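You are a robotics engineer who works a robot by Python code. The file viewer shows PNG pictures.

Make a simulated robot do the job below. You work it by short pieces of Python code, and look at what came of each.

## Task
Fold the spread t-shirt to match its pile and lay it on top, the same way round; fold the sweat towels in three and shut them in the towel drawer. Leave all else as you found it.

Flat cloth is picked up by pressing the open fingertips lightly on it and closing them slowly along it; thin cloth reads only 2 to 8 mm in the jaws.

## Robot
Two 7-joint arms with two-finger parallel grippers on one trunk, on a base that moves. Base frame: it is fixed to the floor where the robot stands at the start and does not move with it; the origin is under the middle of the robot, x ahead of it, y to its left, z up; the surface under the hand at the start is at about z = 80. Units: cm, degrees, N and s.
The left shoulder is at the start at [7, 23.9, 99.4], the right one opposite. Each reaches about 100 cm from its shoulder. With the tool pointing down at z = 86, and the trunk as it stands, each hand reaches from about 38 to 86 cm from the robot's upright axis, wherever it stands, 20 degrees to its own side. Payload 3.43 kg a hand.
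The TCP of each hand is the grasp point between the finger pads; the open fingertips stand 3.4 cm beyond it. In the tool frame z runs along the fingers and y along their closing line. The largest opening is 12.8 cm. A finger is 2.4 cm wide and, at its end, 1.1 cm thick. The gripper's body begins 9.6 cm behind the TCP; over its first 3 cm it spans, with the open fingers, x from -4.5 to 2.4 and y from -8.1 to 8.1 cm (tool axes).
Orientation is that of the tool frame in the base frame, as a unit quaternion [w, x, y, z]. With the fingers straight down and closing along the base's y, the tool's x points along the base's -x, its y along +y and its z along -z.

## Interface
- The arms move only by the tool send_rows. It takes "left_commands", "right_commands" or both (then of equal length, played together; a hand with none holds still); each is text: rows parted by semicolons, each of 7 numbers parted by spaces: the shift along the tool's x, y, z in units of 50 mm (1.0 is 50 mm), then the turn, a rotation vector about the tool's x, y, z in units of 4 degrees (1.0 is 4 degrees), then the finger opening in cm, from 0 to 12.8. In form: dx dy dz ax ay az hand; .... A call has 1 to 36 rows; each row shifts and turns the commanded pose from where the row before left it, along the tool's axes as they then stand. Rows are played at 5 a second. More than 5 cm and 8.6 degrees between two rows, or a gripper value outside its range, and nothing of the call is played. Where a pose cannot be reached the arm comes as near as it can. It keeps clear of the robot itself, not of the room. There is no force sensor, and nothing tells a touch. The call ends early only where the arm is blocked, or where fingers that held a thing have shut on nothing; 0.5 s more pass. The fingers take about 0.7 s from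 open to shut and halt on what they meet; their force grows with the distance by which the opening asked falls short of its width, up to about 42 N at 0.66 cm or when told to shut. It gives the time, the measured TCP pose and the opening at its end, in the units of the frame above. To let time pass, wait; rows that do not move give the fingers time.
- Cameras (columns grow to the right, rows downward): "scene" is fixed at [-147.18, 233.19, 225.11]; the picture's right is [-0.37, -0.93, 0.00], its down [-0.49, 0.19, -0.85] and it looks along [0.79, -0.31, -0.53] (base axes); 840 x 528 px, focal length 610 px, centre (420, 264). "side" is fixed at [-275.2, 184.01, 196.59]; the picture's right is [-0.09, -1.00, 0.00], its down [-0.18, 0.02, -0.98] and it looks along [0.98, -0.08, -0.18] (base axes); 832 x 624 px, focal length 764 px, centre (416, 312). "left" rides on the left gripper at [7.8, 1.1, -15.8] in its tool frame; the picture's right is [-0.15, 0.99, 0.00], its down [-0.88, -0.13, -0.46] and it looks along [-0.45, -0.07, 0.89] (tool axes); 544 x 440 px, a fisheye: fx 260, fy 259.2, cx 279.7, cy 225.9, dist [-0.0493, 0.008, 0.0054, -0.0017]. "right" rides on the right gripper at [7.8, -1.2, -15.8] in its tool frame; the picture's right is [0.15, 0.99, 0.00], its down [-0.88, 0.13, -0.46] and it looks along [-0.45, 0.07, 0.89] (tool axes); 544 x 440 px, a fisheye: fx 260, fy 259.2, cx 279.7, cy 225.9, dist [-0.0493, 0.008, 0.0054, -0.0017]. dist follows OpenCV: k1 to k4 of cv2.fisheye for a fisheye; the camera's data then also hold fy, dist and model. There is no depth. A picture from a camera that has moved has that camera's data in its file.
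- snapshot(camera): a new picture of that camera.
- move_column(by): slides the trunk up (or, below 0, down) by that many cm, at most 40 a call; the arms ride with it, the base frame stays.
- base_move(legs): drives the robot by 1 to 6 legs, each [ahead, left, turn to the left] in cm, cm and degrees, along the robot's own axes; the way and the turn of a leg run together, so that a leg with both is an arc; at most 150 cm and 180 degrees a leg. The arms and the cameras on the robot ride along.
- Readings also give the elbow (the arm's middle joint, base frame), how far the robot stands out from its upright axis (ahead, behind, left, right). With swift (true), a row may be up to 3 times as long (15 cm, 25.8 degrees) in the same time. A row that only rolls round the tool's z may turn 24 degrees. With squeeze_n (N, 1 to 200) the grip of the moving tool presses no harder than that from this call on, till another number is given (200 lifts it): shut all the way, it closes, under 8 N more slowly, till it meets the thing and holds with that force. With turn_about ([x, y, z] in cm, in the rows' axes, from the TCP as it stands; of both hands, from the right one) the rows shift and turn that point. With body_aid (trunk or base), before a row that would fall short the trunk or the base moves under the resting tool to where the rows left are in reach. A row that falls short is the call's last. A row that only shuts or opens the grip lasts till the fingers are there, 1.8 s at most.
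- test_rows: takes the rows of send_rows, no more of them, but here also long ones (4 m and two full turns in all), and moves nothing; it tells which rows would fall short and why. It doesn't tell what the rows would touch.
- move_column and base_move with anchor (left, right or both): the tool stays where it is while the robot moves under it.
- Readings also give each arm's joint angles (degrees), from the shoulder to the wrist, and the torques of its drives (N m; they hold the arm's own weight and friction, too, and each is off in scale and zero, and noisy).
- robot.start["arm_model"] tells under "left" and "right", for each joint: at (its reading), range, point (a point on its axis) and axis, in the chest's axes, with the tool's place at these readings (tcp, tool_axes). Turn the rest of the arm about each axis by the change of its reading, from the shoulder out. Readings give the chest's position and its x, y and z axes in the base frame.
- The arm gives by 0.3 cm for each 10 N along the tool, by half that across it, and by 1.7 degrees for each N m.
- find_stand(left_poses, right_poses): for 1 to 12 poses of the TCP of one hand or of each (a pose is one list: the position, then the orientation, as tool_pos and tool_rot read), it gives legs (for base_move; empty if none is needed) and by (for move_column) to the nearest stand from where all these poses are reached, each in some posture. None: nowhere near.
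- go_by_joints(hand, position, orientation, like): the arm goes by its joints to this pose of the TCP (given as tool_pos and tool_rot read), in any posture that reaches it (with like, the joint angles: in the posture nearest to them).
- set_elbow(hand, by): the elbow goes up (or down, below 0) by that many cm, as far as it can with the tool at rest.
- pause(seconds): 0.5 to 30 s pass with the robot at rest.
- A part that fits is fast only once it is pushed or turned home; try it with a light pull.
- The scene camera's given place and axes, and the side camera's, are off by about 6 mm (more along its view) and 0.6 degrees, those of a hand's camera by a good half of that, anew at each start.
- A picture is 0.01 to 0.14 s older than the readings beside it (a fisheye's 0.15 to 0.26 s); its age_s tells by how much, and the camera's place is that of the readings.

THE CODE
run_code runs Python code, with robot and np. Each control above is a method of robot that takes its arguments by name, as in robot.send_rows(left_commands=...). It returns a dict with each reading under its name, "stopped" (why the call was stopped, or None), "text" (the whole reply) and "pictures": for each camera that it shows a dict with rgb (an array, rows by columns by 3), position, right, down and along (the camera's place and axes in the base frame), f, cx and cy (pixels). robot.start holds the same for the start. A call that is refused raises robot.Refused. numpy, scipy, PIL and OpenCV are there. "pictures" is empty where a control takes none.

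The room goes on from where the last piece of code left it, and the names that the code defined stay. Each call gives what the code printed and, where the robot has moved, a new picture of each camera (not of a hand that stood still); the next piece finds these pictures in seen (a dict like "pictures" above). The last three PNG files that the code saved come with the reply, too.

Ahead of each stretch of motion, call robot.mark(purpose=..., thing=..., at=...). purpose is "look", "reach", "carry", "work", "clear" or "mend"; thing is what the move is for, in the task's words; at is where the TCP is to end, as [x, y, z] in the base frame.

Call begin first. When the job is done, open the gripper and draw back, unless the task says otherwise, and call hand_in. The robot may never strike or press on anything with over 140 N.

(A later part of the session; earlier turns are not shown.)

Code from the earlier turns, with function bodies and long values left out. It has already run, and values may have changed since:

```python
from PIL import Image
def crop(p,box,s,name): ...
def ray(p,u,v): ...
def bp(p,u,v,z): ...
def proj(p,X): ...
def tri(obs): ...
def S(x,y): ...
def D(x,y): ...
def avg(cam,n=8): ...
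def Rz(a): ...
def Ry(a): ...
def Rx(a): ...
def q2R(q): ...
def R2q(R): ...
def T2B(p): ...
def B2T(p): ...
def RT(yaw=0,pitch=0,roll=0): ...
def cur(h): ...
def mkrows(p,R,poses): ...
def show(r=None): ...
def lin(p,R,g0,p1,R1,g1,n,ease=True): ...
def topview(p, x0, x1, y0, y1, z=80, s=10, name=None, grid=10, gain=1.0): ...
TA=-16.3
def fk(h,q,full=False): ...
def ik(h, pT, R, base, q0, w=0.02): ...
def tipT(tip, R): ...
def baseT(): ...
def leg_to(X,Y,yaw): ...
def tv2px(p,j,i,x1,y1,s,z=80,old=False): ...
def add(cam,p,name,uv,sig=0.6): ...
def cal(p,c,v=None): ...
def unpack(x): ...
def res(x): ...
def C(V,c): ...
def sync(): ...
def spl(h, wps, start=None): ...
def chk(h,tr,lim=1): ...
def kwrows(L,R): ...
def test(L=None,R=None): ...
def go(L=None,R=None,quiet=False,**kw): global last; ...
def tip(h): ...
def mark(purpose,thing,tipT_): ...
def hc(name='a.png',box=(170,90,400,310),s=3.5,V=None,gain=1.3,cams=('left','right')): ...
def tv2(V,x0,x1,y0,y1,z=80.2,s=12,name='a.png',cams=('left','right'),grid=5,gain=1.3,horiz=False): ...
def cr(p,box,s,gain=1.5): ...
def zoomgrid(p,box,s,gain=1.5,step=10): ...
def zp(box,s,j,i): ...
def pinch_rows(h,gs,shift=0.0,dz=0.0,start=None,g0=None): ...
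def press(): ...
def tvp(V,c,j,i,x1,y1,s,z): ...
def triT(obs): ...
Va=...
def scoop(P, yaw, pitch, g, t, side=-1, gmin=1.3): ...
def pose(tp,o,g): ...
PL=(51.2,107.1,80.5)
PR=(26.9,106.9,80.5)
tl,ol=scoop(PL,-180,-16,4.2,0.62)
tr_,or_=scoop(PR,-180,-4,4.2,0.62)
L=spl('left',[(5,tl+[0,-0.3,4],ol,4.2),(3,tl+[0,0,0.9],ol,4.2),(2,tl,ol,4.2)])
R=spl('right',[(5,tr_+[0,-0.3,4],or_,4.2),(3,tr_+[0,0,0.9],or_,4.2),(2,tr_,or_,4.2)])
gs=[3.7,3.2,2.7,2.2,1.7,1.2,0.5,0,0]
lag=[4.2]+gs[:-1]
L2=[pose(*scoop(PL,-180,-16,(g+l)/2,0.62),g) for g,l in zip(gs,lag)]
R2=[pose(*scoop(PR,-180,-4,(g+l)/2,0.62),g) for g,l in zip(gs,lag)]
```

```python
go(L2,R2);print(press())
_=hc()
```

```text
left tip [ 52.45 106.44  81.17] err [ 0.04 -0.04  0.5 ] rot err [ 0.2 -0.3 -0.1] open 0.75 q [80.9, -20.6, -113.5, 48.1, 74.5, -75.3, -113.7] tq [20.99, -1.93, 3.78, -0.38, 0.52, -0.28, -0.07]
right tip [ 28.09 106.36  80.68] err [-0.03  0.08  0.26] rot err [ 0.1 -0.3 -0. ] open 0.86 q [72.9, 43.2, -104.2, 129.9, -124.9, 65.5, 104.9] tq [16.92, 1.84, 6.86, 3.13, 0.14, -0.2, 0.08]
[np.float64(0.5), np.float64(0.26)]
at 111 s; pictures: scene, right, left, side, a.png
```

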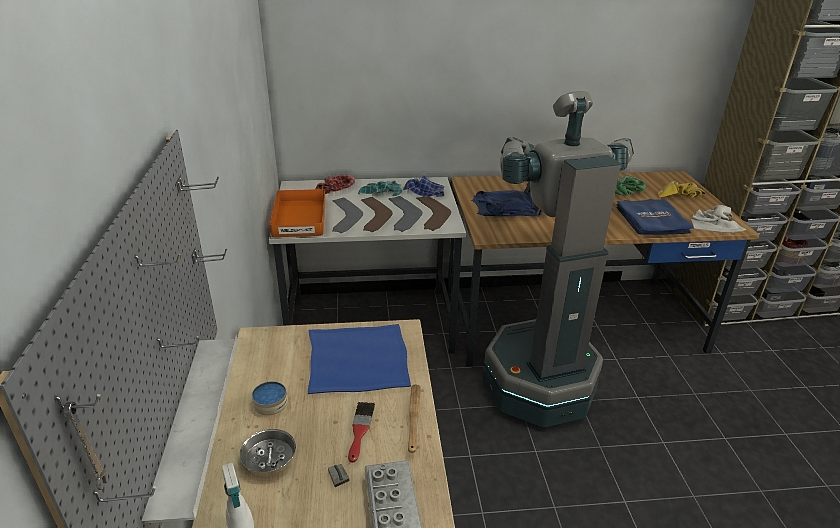

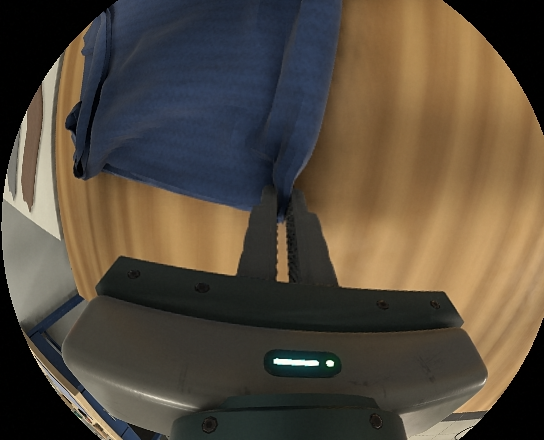

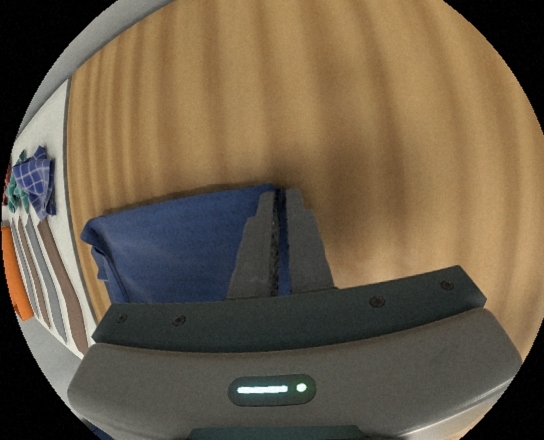

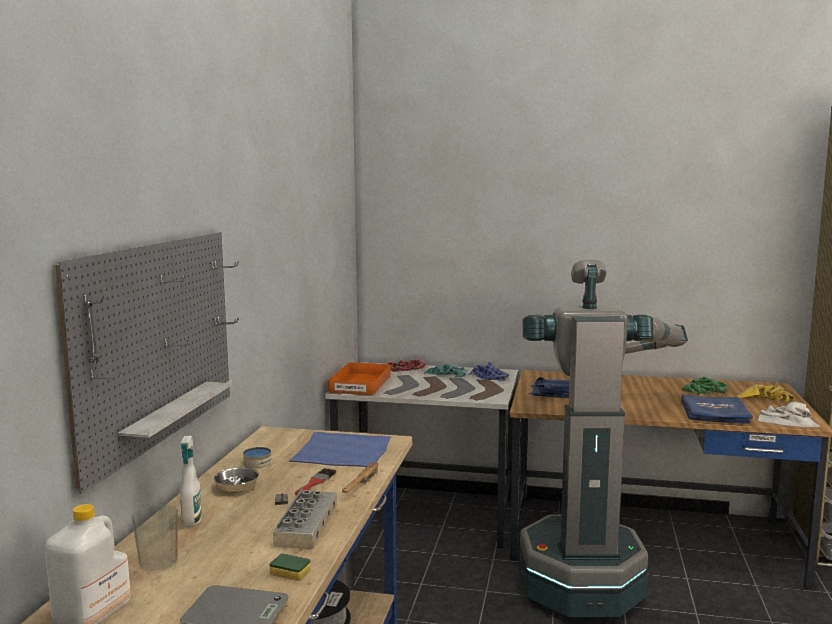

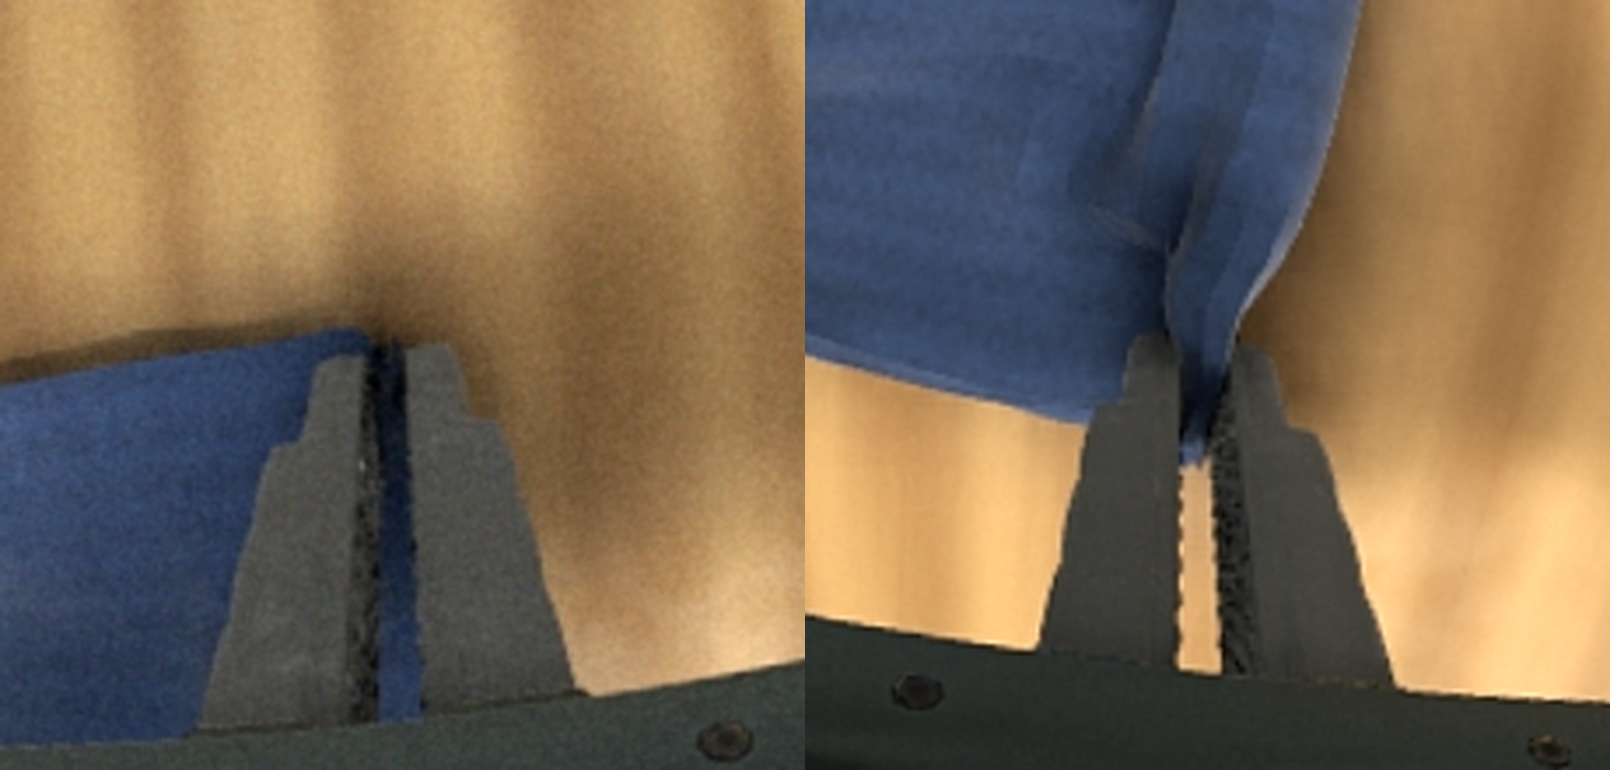

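```python
def pair(ws,half):
    # ws: (rows, centre, psi, pitchL, pitchR, roll)
    L=[];R=[]
    for n,c,psi,pl,pr,ro in ws:
        d=Rz(psi)@[half,0,0]
        L.append((n,np.array(c)+d,(-180+psi,pl,ro),0));R.append((n,np.array(c)-d,(-180+psi,pr,ro),0))
    return spl('left',L),spl('right',R)
L,R=pair([(4,(40.25,110,86),0,-15,-4,-13),(5,(40.2,118,99),0,-12,-4,-7),(5,(40,122,113),0,-12,-4,0),(4,(40,122,123),0,-12,-4,0)],12.15)
if test(L,R):
    mark('carry','folded t-shirt',(4,48,85))
    go(L,R)
    _=hc(box=(0,0,544,320),s=1.6)
    Image.fromarray(cr(avg('scene',2),(450,100,600,240),7,1.4)).save('c.png')
```

```text
left 18 rows, max step [3.3 1.7]
right 18 rows, max step [3.3 1.7]
every row is in reach
left tip [ 52.07 122.28 123.  ] err [-0.09  0.27  0.  ] rot err [ 0.1 -0.1  0.1] open 0.74 q [113.1, 8.2, -90.6, 66.6, 100.9, -93.2, -132.8] tq [30.91, 0.22, 7.93, -2.96, -0.34, 0.21, -0.13]
right tip [ 27.89 122.25 123.01] err [0.04 0.25 0.01] rot err [-0.1 -0.   0.1] open 0.82 q [115.4, 11.2, -80.4, 102.2, -66.6, 99.3, 106.3] tq [24.48, 3.25, 9.77, -3.55, -0.12, 0.19, 0.07]
at 116 s; pictures: scene, right, left, side, a.png, c.png
```

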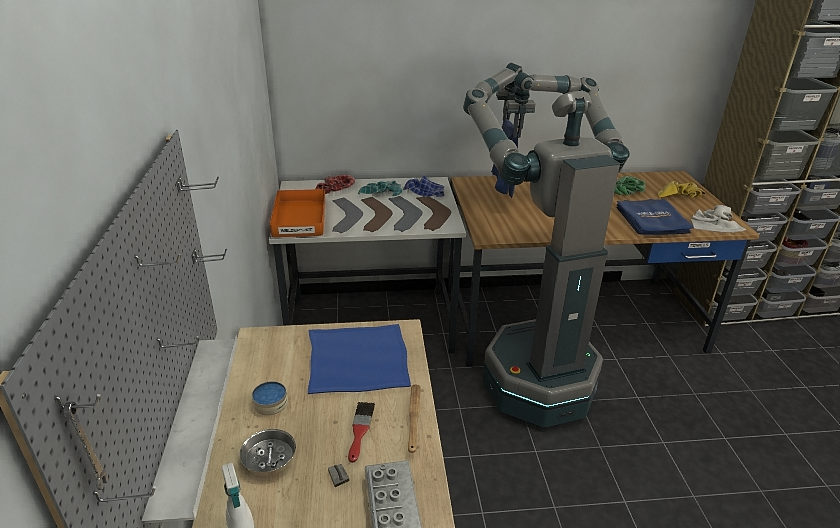

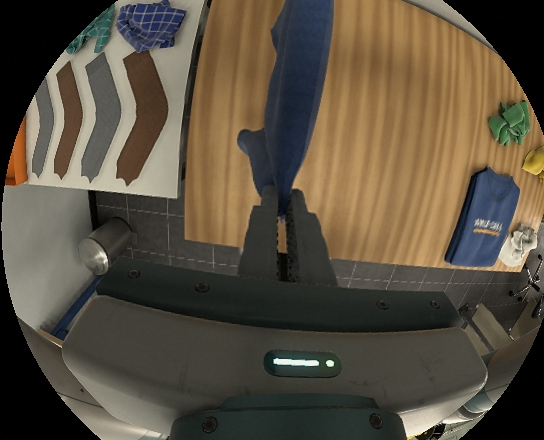

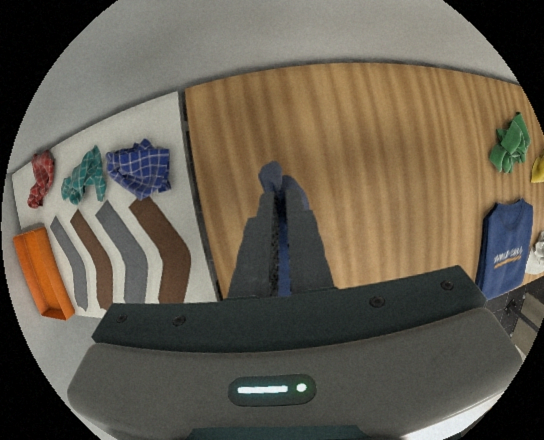

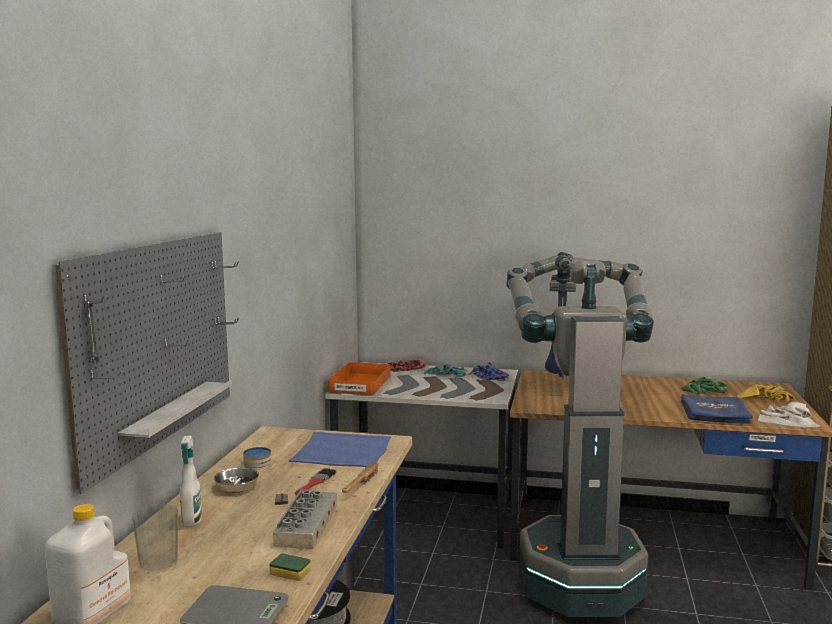

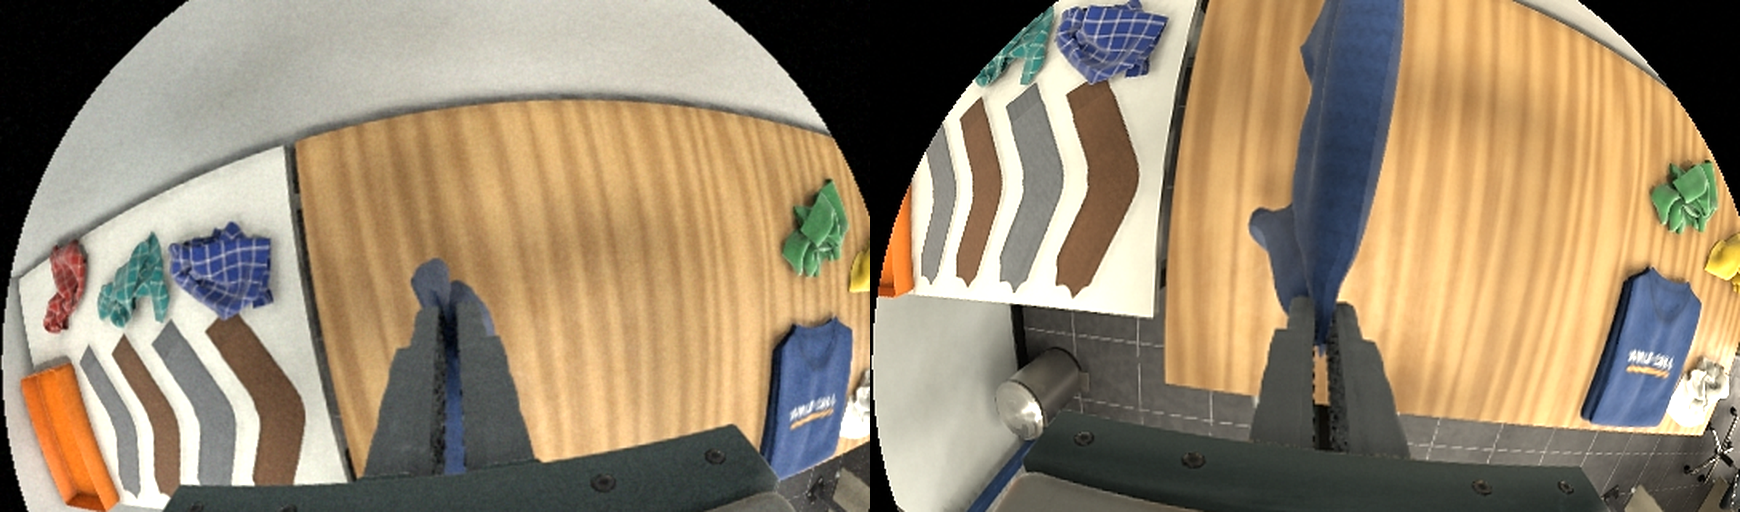

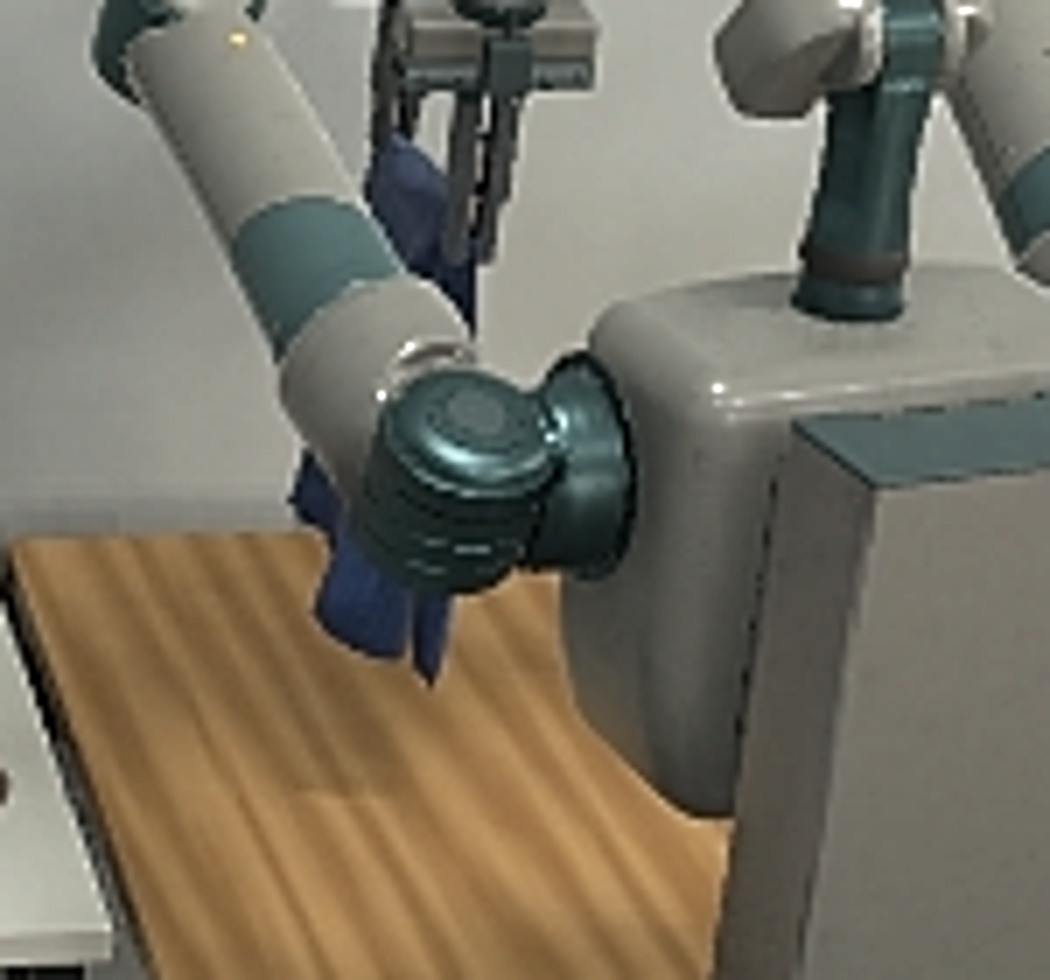

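```python
ws=[]
for i in range(1,7):
    s=i/6; s=0.4*s+0.6*(3*s*s-2*s**3)
    ws.append((3,(40+8*s,122+1*s,123),102*s,-12+8*s,-4,14*s))
L,R=pair(ws,12.15)
if test(L,R):
    go(L,R)
    lg=leg_to(-50,48,0);print(lg)
    last=robot.base_move(legs=[lg]); show(); sync()
    Va={c:avg(c,2) for c in('left','right','scene','side')}
    Image.fromarray(cr(Va['scene'],(590,90,760,250),6,1.4)).save('c.png')
```

```text
left 18 rows, max step [1.3 7.2]
right 18 rows, max step [2.  7.3]
every row is in reach
left tip [ 45.4  135.15 122.95] err [-0.08  0.27 -0.05] rot err [-0.  -0.2 -0.2] open 0.68 q [120.3, 24.8, -99.6, 87.7, 102.7, -91.3, -29.6] tq [27.36, -1.64, 8.3, -3.89, -0.45, -0.13, -0.06]
right tip [ 50.54 111.31 123.01] err [0.01 0.21 0.01] rot err [-0.3 -0.1 -0.3] open 0.79 q [109.4, 27.6, -82.1, 88.6, -84.1, 97.2, -26.9] tq [28.12, 0.07, 11.14, -2.14, -0.36, 0.17, 0.11]
[np.float64(-37.97), np.float64(-57.31), np.float64(-11.9)]
left T [ 16.81  60.31 126.34] ypr [-90.   -3.9  14.1] open 0.68 q [120.4, 24.7, -99.5, 87.6, 102.8, -91.4, -29.3] elbT [ -8.  87. 145.]
right T [ 16.79  35.84 126.38] ypr [-90.1  -4.   14. ] open 0.79 q [109.4, 27.8, -81.9, 88.7, -83.9, 97.1, -27.3] elbT [ -6.   7. 139.]
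t 125.3 stopped None baseT [-50.4  47.9] -0.1 chest z 125.22
at 126 s; pictures: scene, right, left, side, c.png
```

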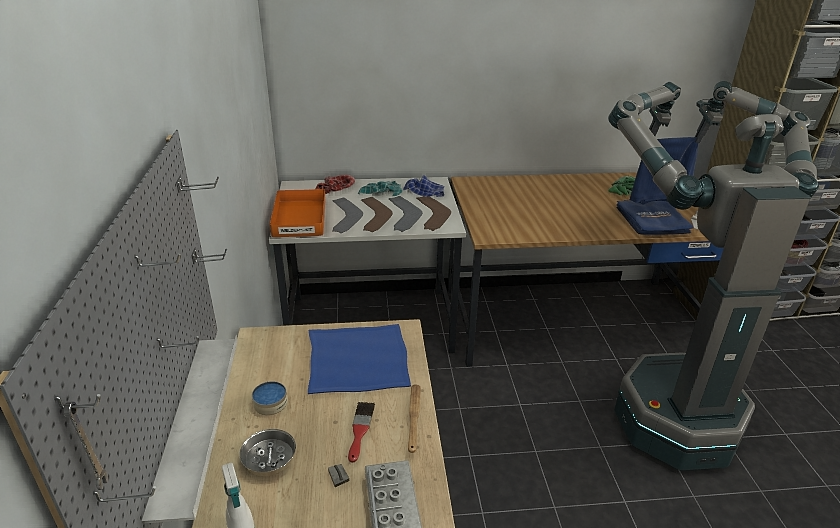

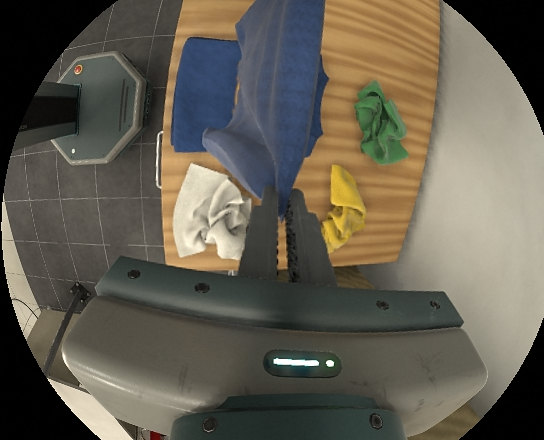

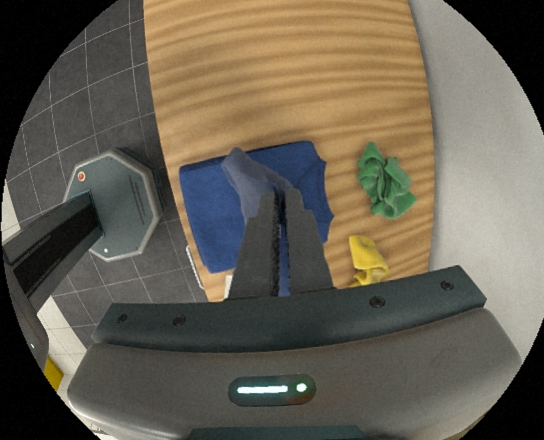

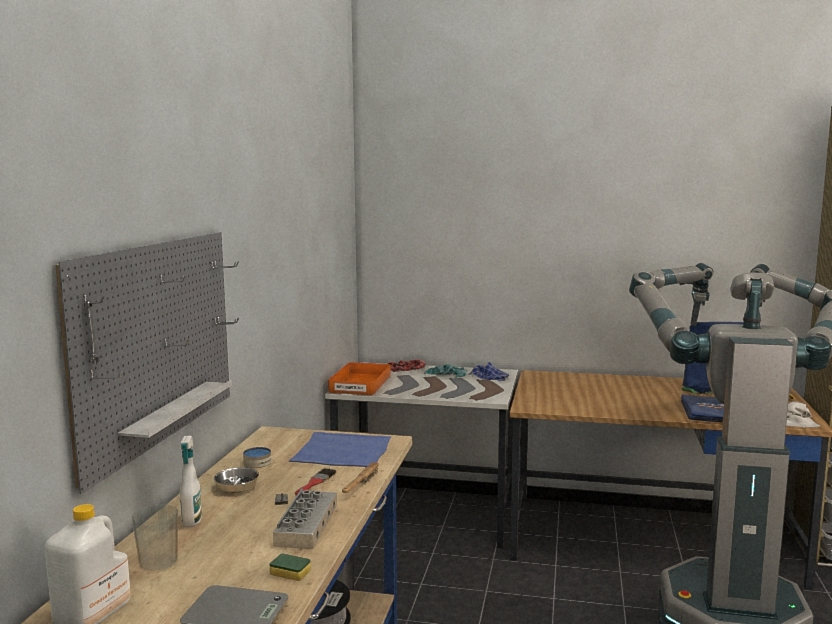

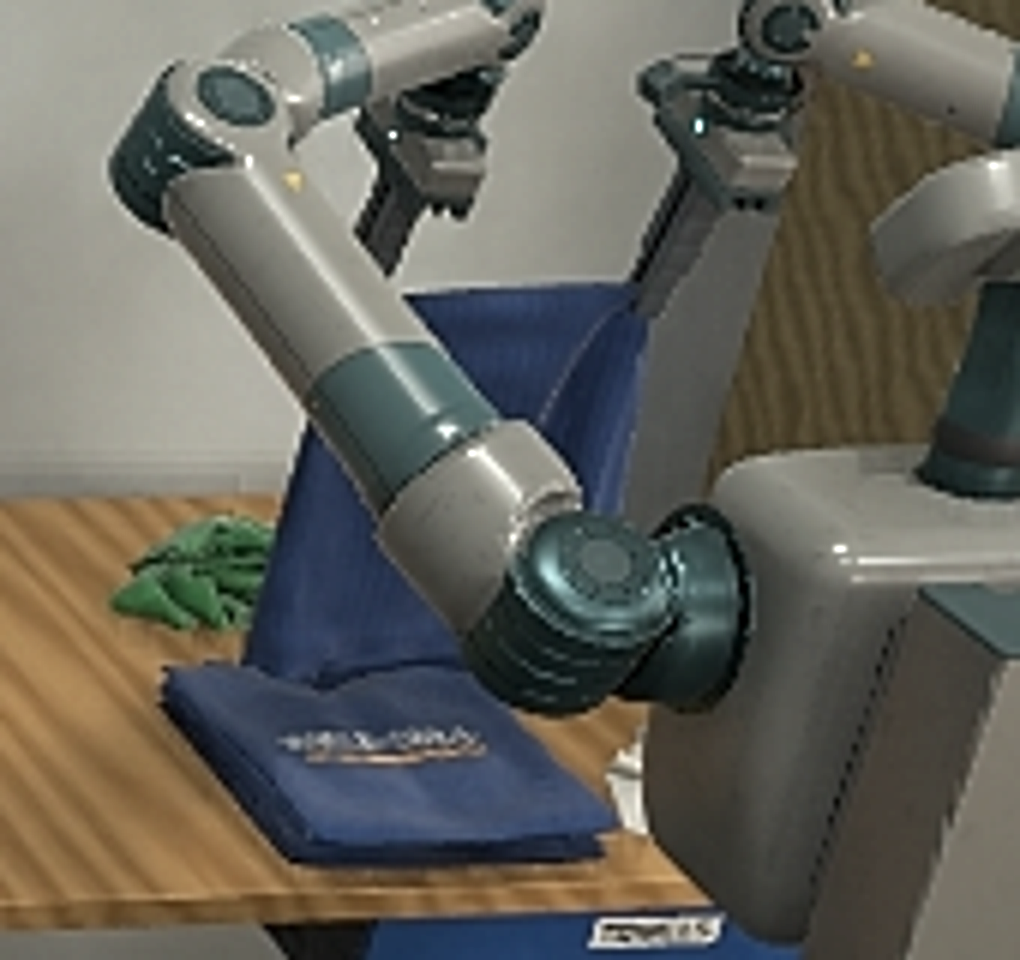

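```python
V6=Va
tv2(Va,-5,55,20,75,z=83.4,s=13,cams=('left','right'),gain=1.5,horiz=True)
def bpX(p,u,v,X):
    o=B2T(p['position']); d=ray(p,u,v)@Rz(TA); return (o+d*(X-o[0])/d[0]).round(1)
for j,i in[(243,662),(300,685),(330,690),(430,660),(410,295),(635,285)]:
    print([bpX(C(Va,'scene'),*zp((590,90),6,j,i),X) for X in(13,18)])
Image.fromarray(cr(Va['right'],(160,0,380,240),4.5,1.5)).save('b.png')
Image.fromarray(cr(Va['side'],(660,300,760,430),8,1.5)).save('c.png')
```

```text
[array([13. , 65.3, 94.4]), array([18. , 62.8, 91.9])]
[array([13. , 59.9, 92.1]), array([18. , 57.3, 89.6])]
[array([13. , 57.2, 91.6]), array([18. , 54.5, 89. ])]
[array([13. , 49.1, 94.1]), array([18. , 46.2, 91.5])]
[array([ 13. ,  58.2, 125.9]), array([ 18. ,  55.5, 124. ])]
[array([ 13. ,  39.8, 126.4]), array([ 18. ,  36.7, 124.5])]
at 126 s; pictures: a.png, b.png, c.png
```

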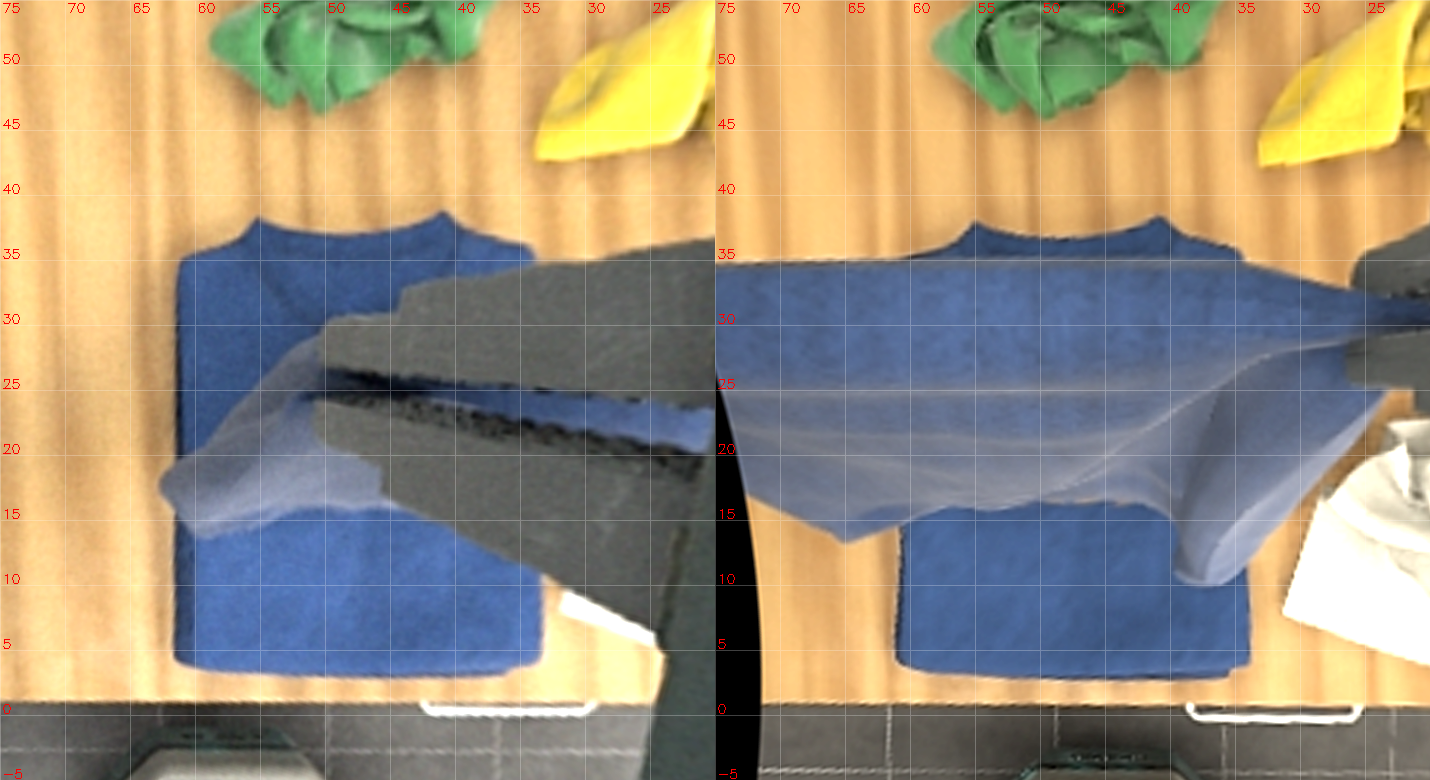

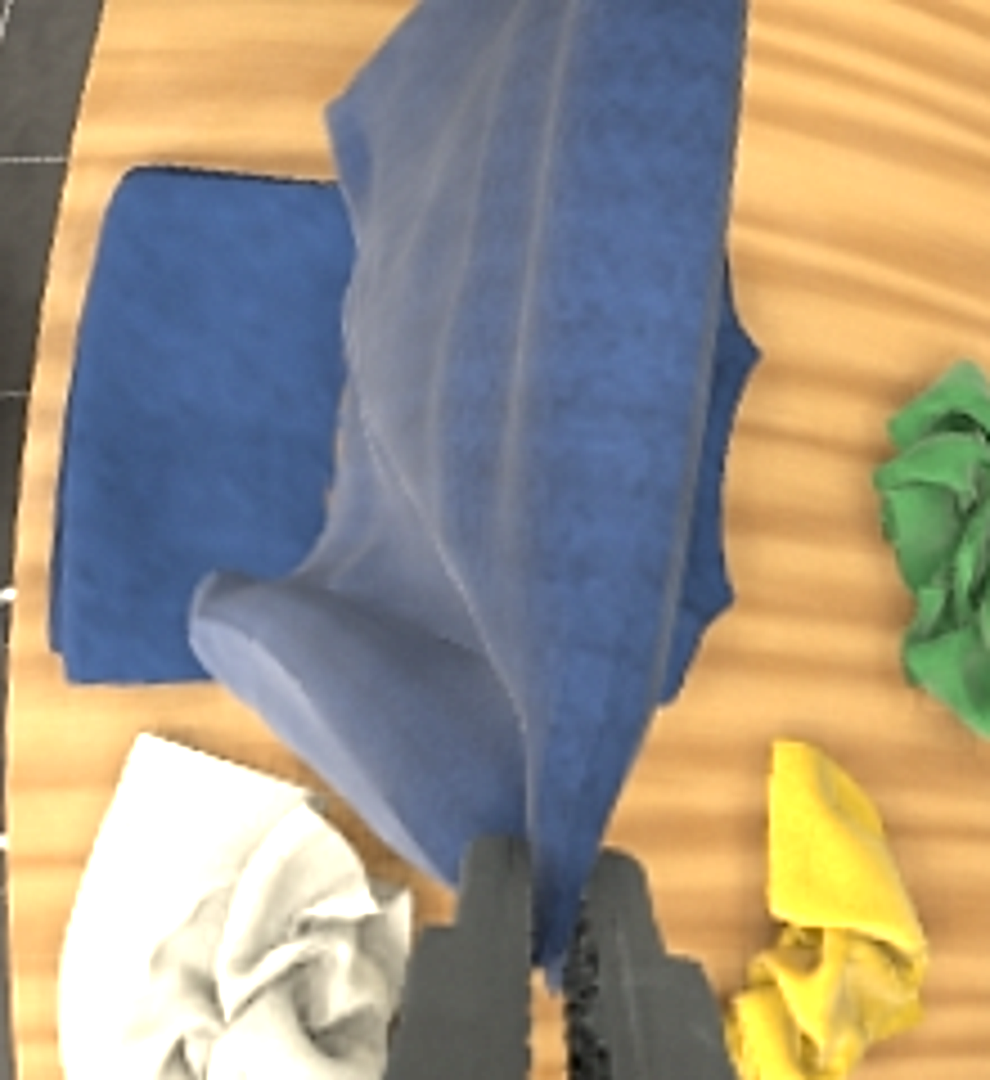

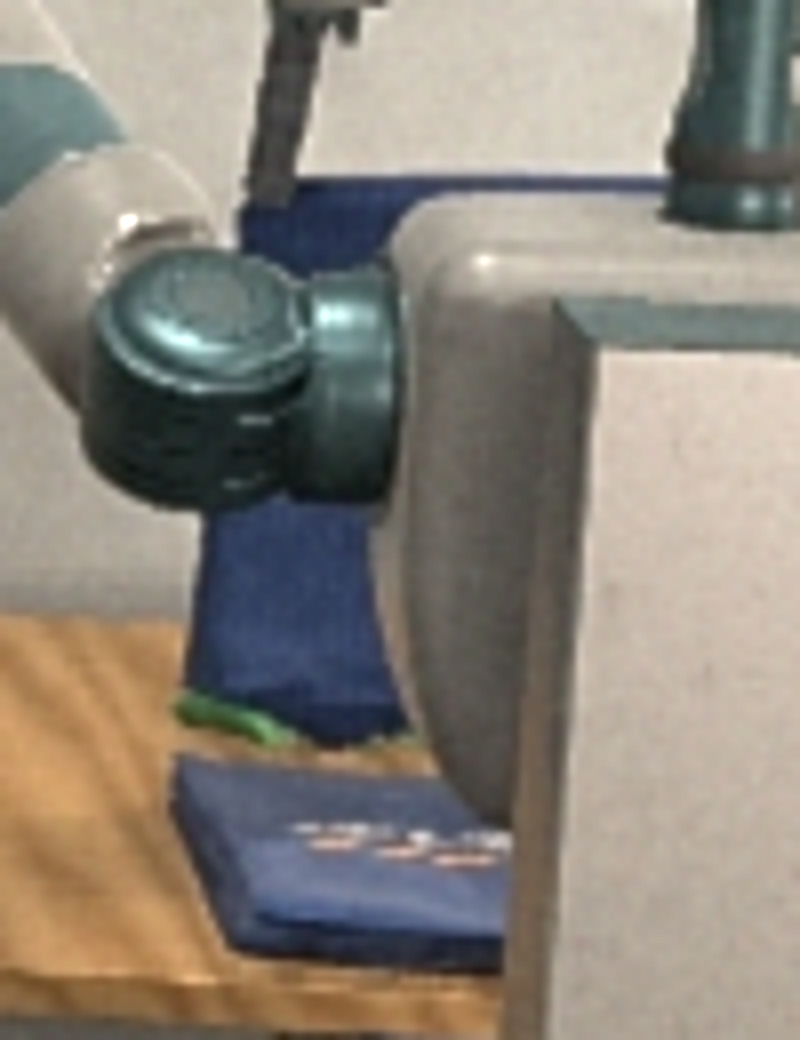

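```python
half=np.linalg.norm(tip('left')-tip('right'))/2;print(half)
L,R=pair([(6,(31,48.5,122.3),90,-4,-4,28,),(5,(40,48.8,119.5),90,-4,-4,40),(4,(36.5,48.7,115.3),90,-4,-4,40),(8,(22,48.4,102),90,-4,-4,40),(8,(8,48.1,88.5),90,-4,-4,40),(3,(4.7,48.1,85.8),90,-4,-4,42)],half)
ok=test(L,R)
if ok:
    go(L[:31],R[:31])
    Va={c:avg(c,2) for c in('left','right','scene','side')}
    tv2(Va,-5,50,22,75,z=84.5,s=14,cams=('left','right'),gain=1.5,horiz=True)
    Image.fromarray(cr(Va['scene'],(590,150,740,250),8,1.5)).save('c.png')
```

```text
12.231911513591509
left 34 rows, max step [2.6 2.9]
right 34 rows, max step [2.6 2.9]
every row is in reach
left tip [ 7.96 60.36 88.53] err [-0.03  0.02  0.03] rot err [0.  0.1 0.2] open 0.66 q [89.6, 27.2, -120.3, 130.2, 32.1, -86.2, 25.1] tq [23.79, -1.44, 7.08, 1.92, -0.58, -0.39, -0.14]
right tip [ 8.01 35.85 88.49] err [ 0.01 -0.01 -0.02] rot err [-0.3 -0.1  0.2] open 0.78 q [75.1, 36.4, -103.1, 131.5, -154.4, 86.0, 13.5] tq [22.04, 1.84, 9.39, 3.4, -0.8, 0.39, 0.11]
at 134 s; pictures: scene, right, left, side, a.png, c.png
```

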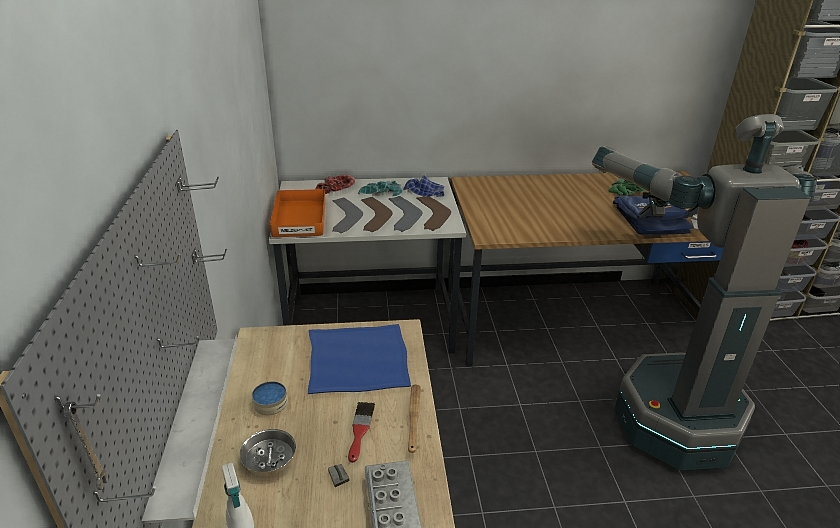

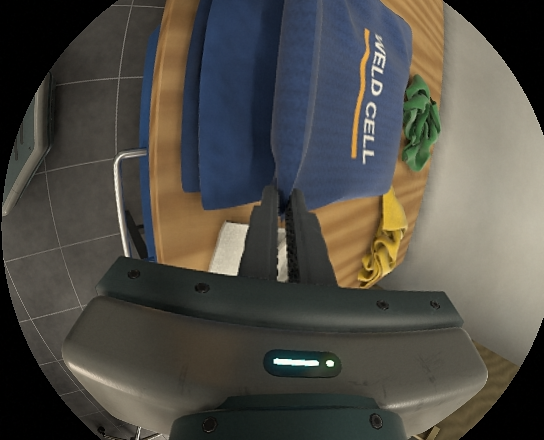

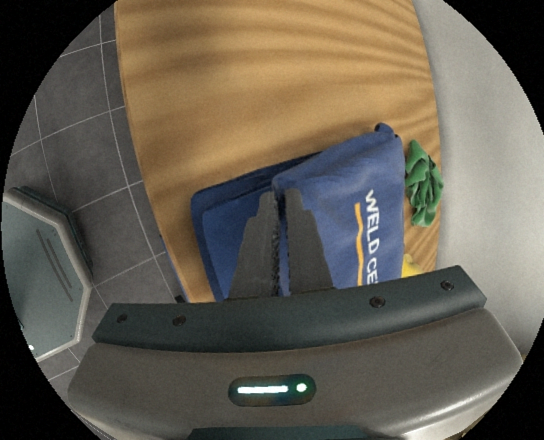

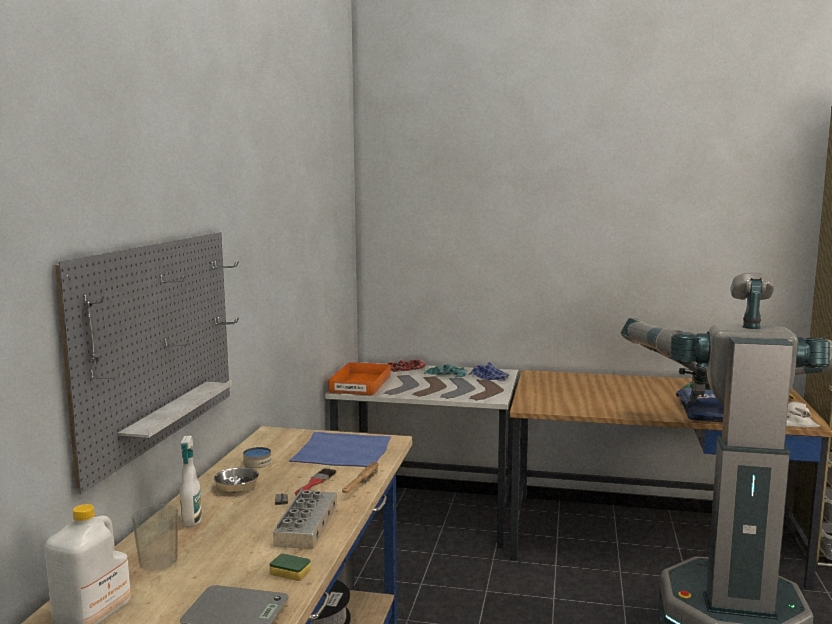

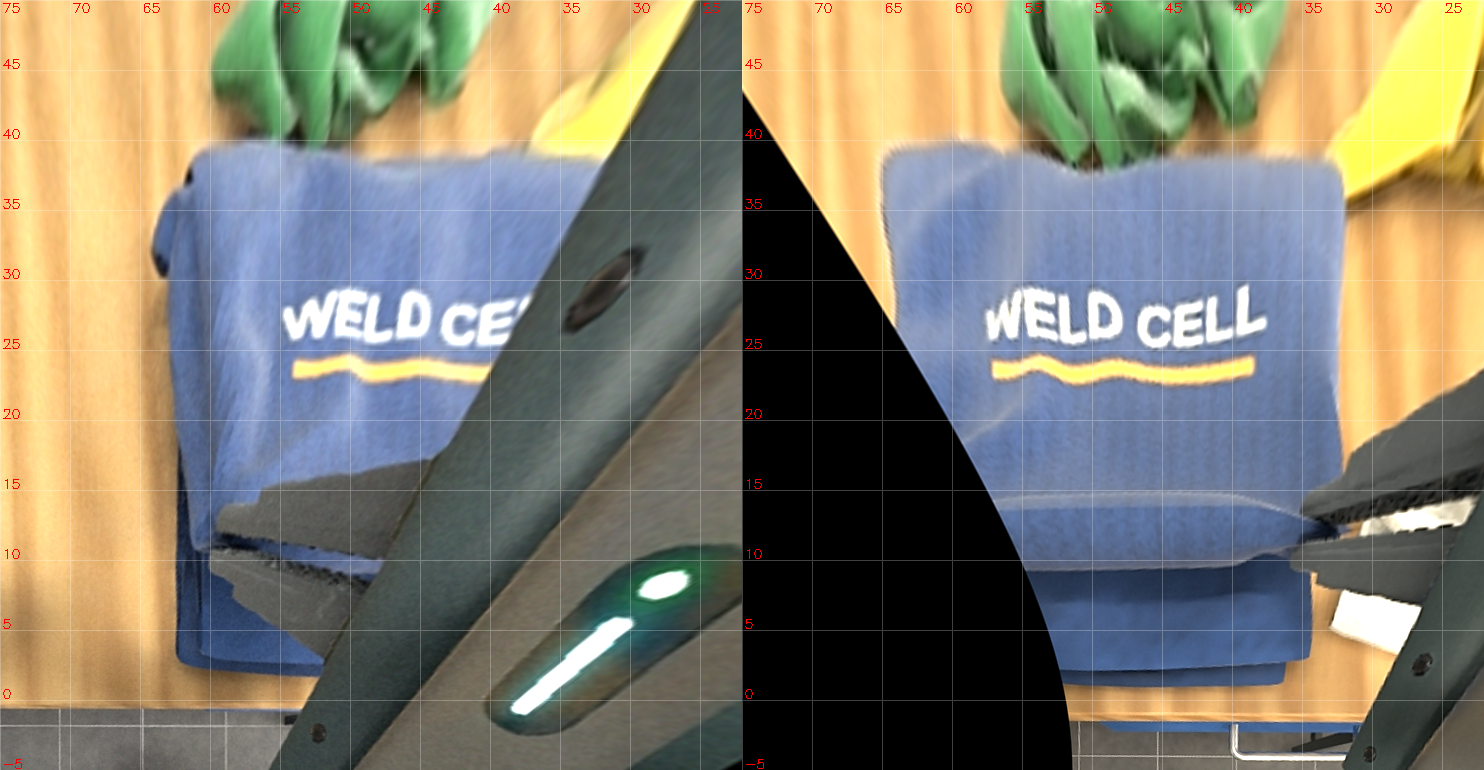

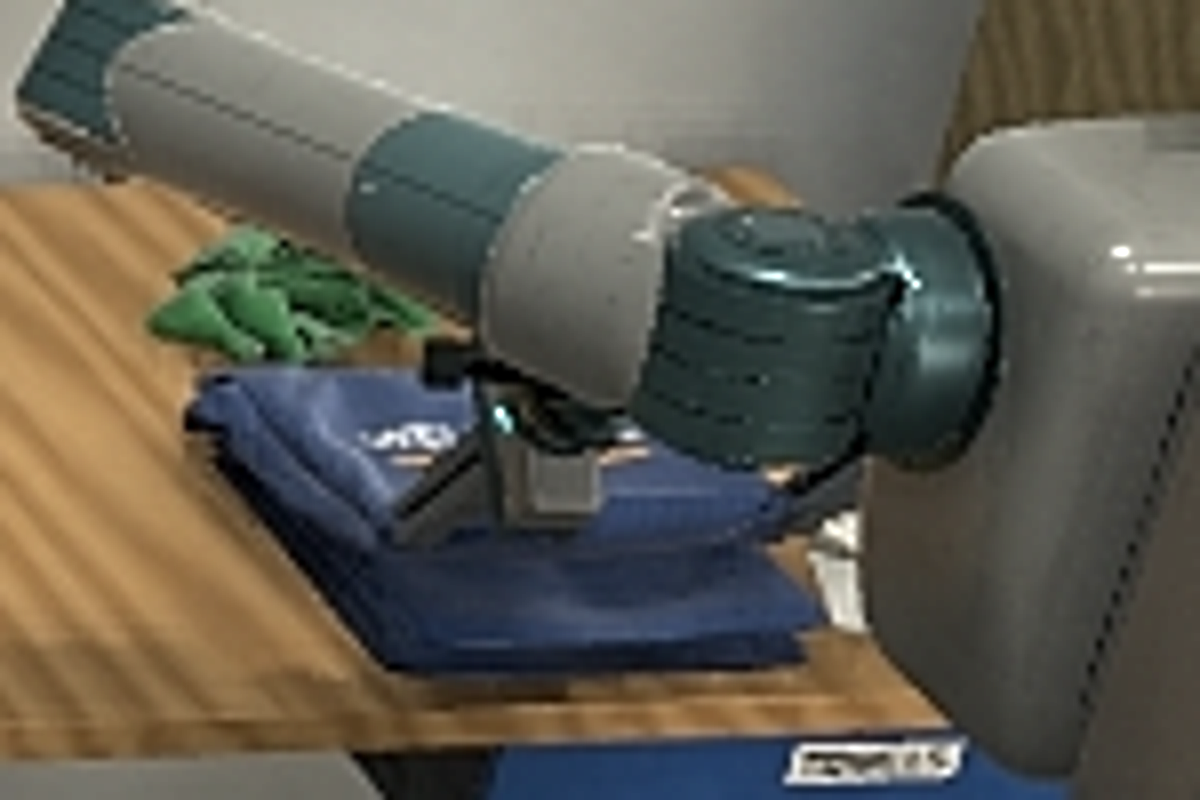

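```python
V7=Va
def A(j,i): return tvp(Va,'left',j,i,50,75,14,84.5)
def B(j,i): return tvp(Va,'right',j-742,i,50,75,14,84.5)
print('bar left',triT([A(294,369),B(993,371)]))
print('L of WELD',triT([A(368,340),B(1063,343)]))
print('C',triT([A(443,325),B(1139,327)]))
print('far left corner',triT([A(195,152),B(886,152)]))
print('far dip',triT([A(385,165),B(1085,175)]))
Image.fromarray(np.hstack([cr(Va['left'],(320,110,460,300),5.5,1.7),cr(Va['right'],(320,10,460,200),5.5,1.5)])).save('a.png')
Image.fromarray(cr(Va['side'],(660,365,740,430),14,1.7)).save('b.png')
Image.fromarray(cr(Va['scene'],(605,180,675,240),16,1.9)).save('c.png')
```

```text
bar left (array([20.4, 55.5, 86.7]), array([0.18, 0.18]))
L of WELD (array([22. , 51. , 86.8]), array([0.2, 0.2]))
C (array([23.1, 46.2, 86.7]), array([0.17, 0.17]))
far left corner (array([33.4, 61.8, 87. ]), array([0.14, 0.14]))
far dip (array([33.4, 49.7, 86.5]), array([0.25, 0.25]))
at 134 s; pictures: a.png, b.png, c.png
```

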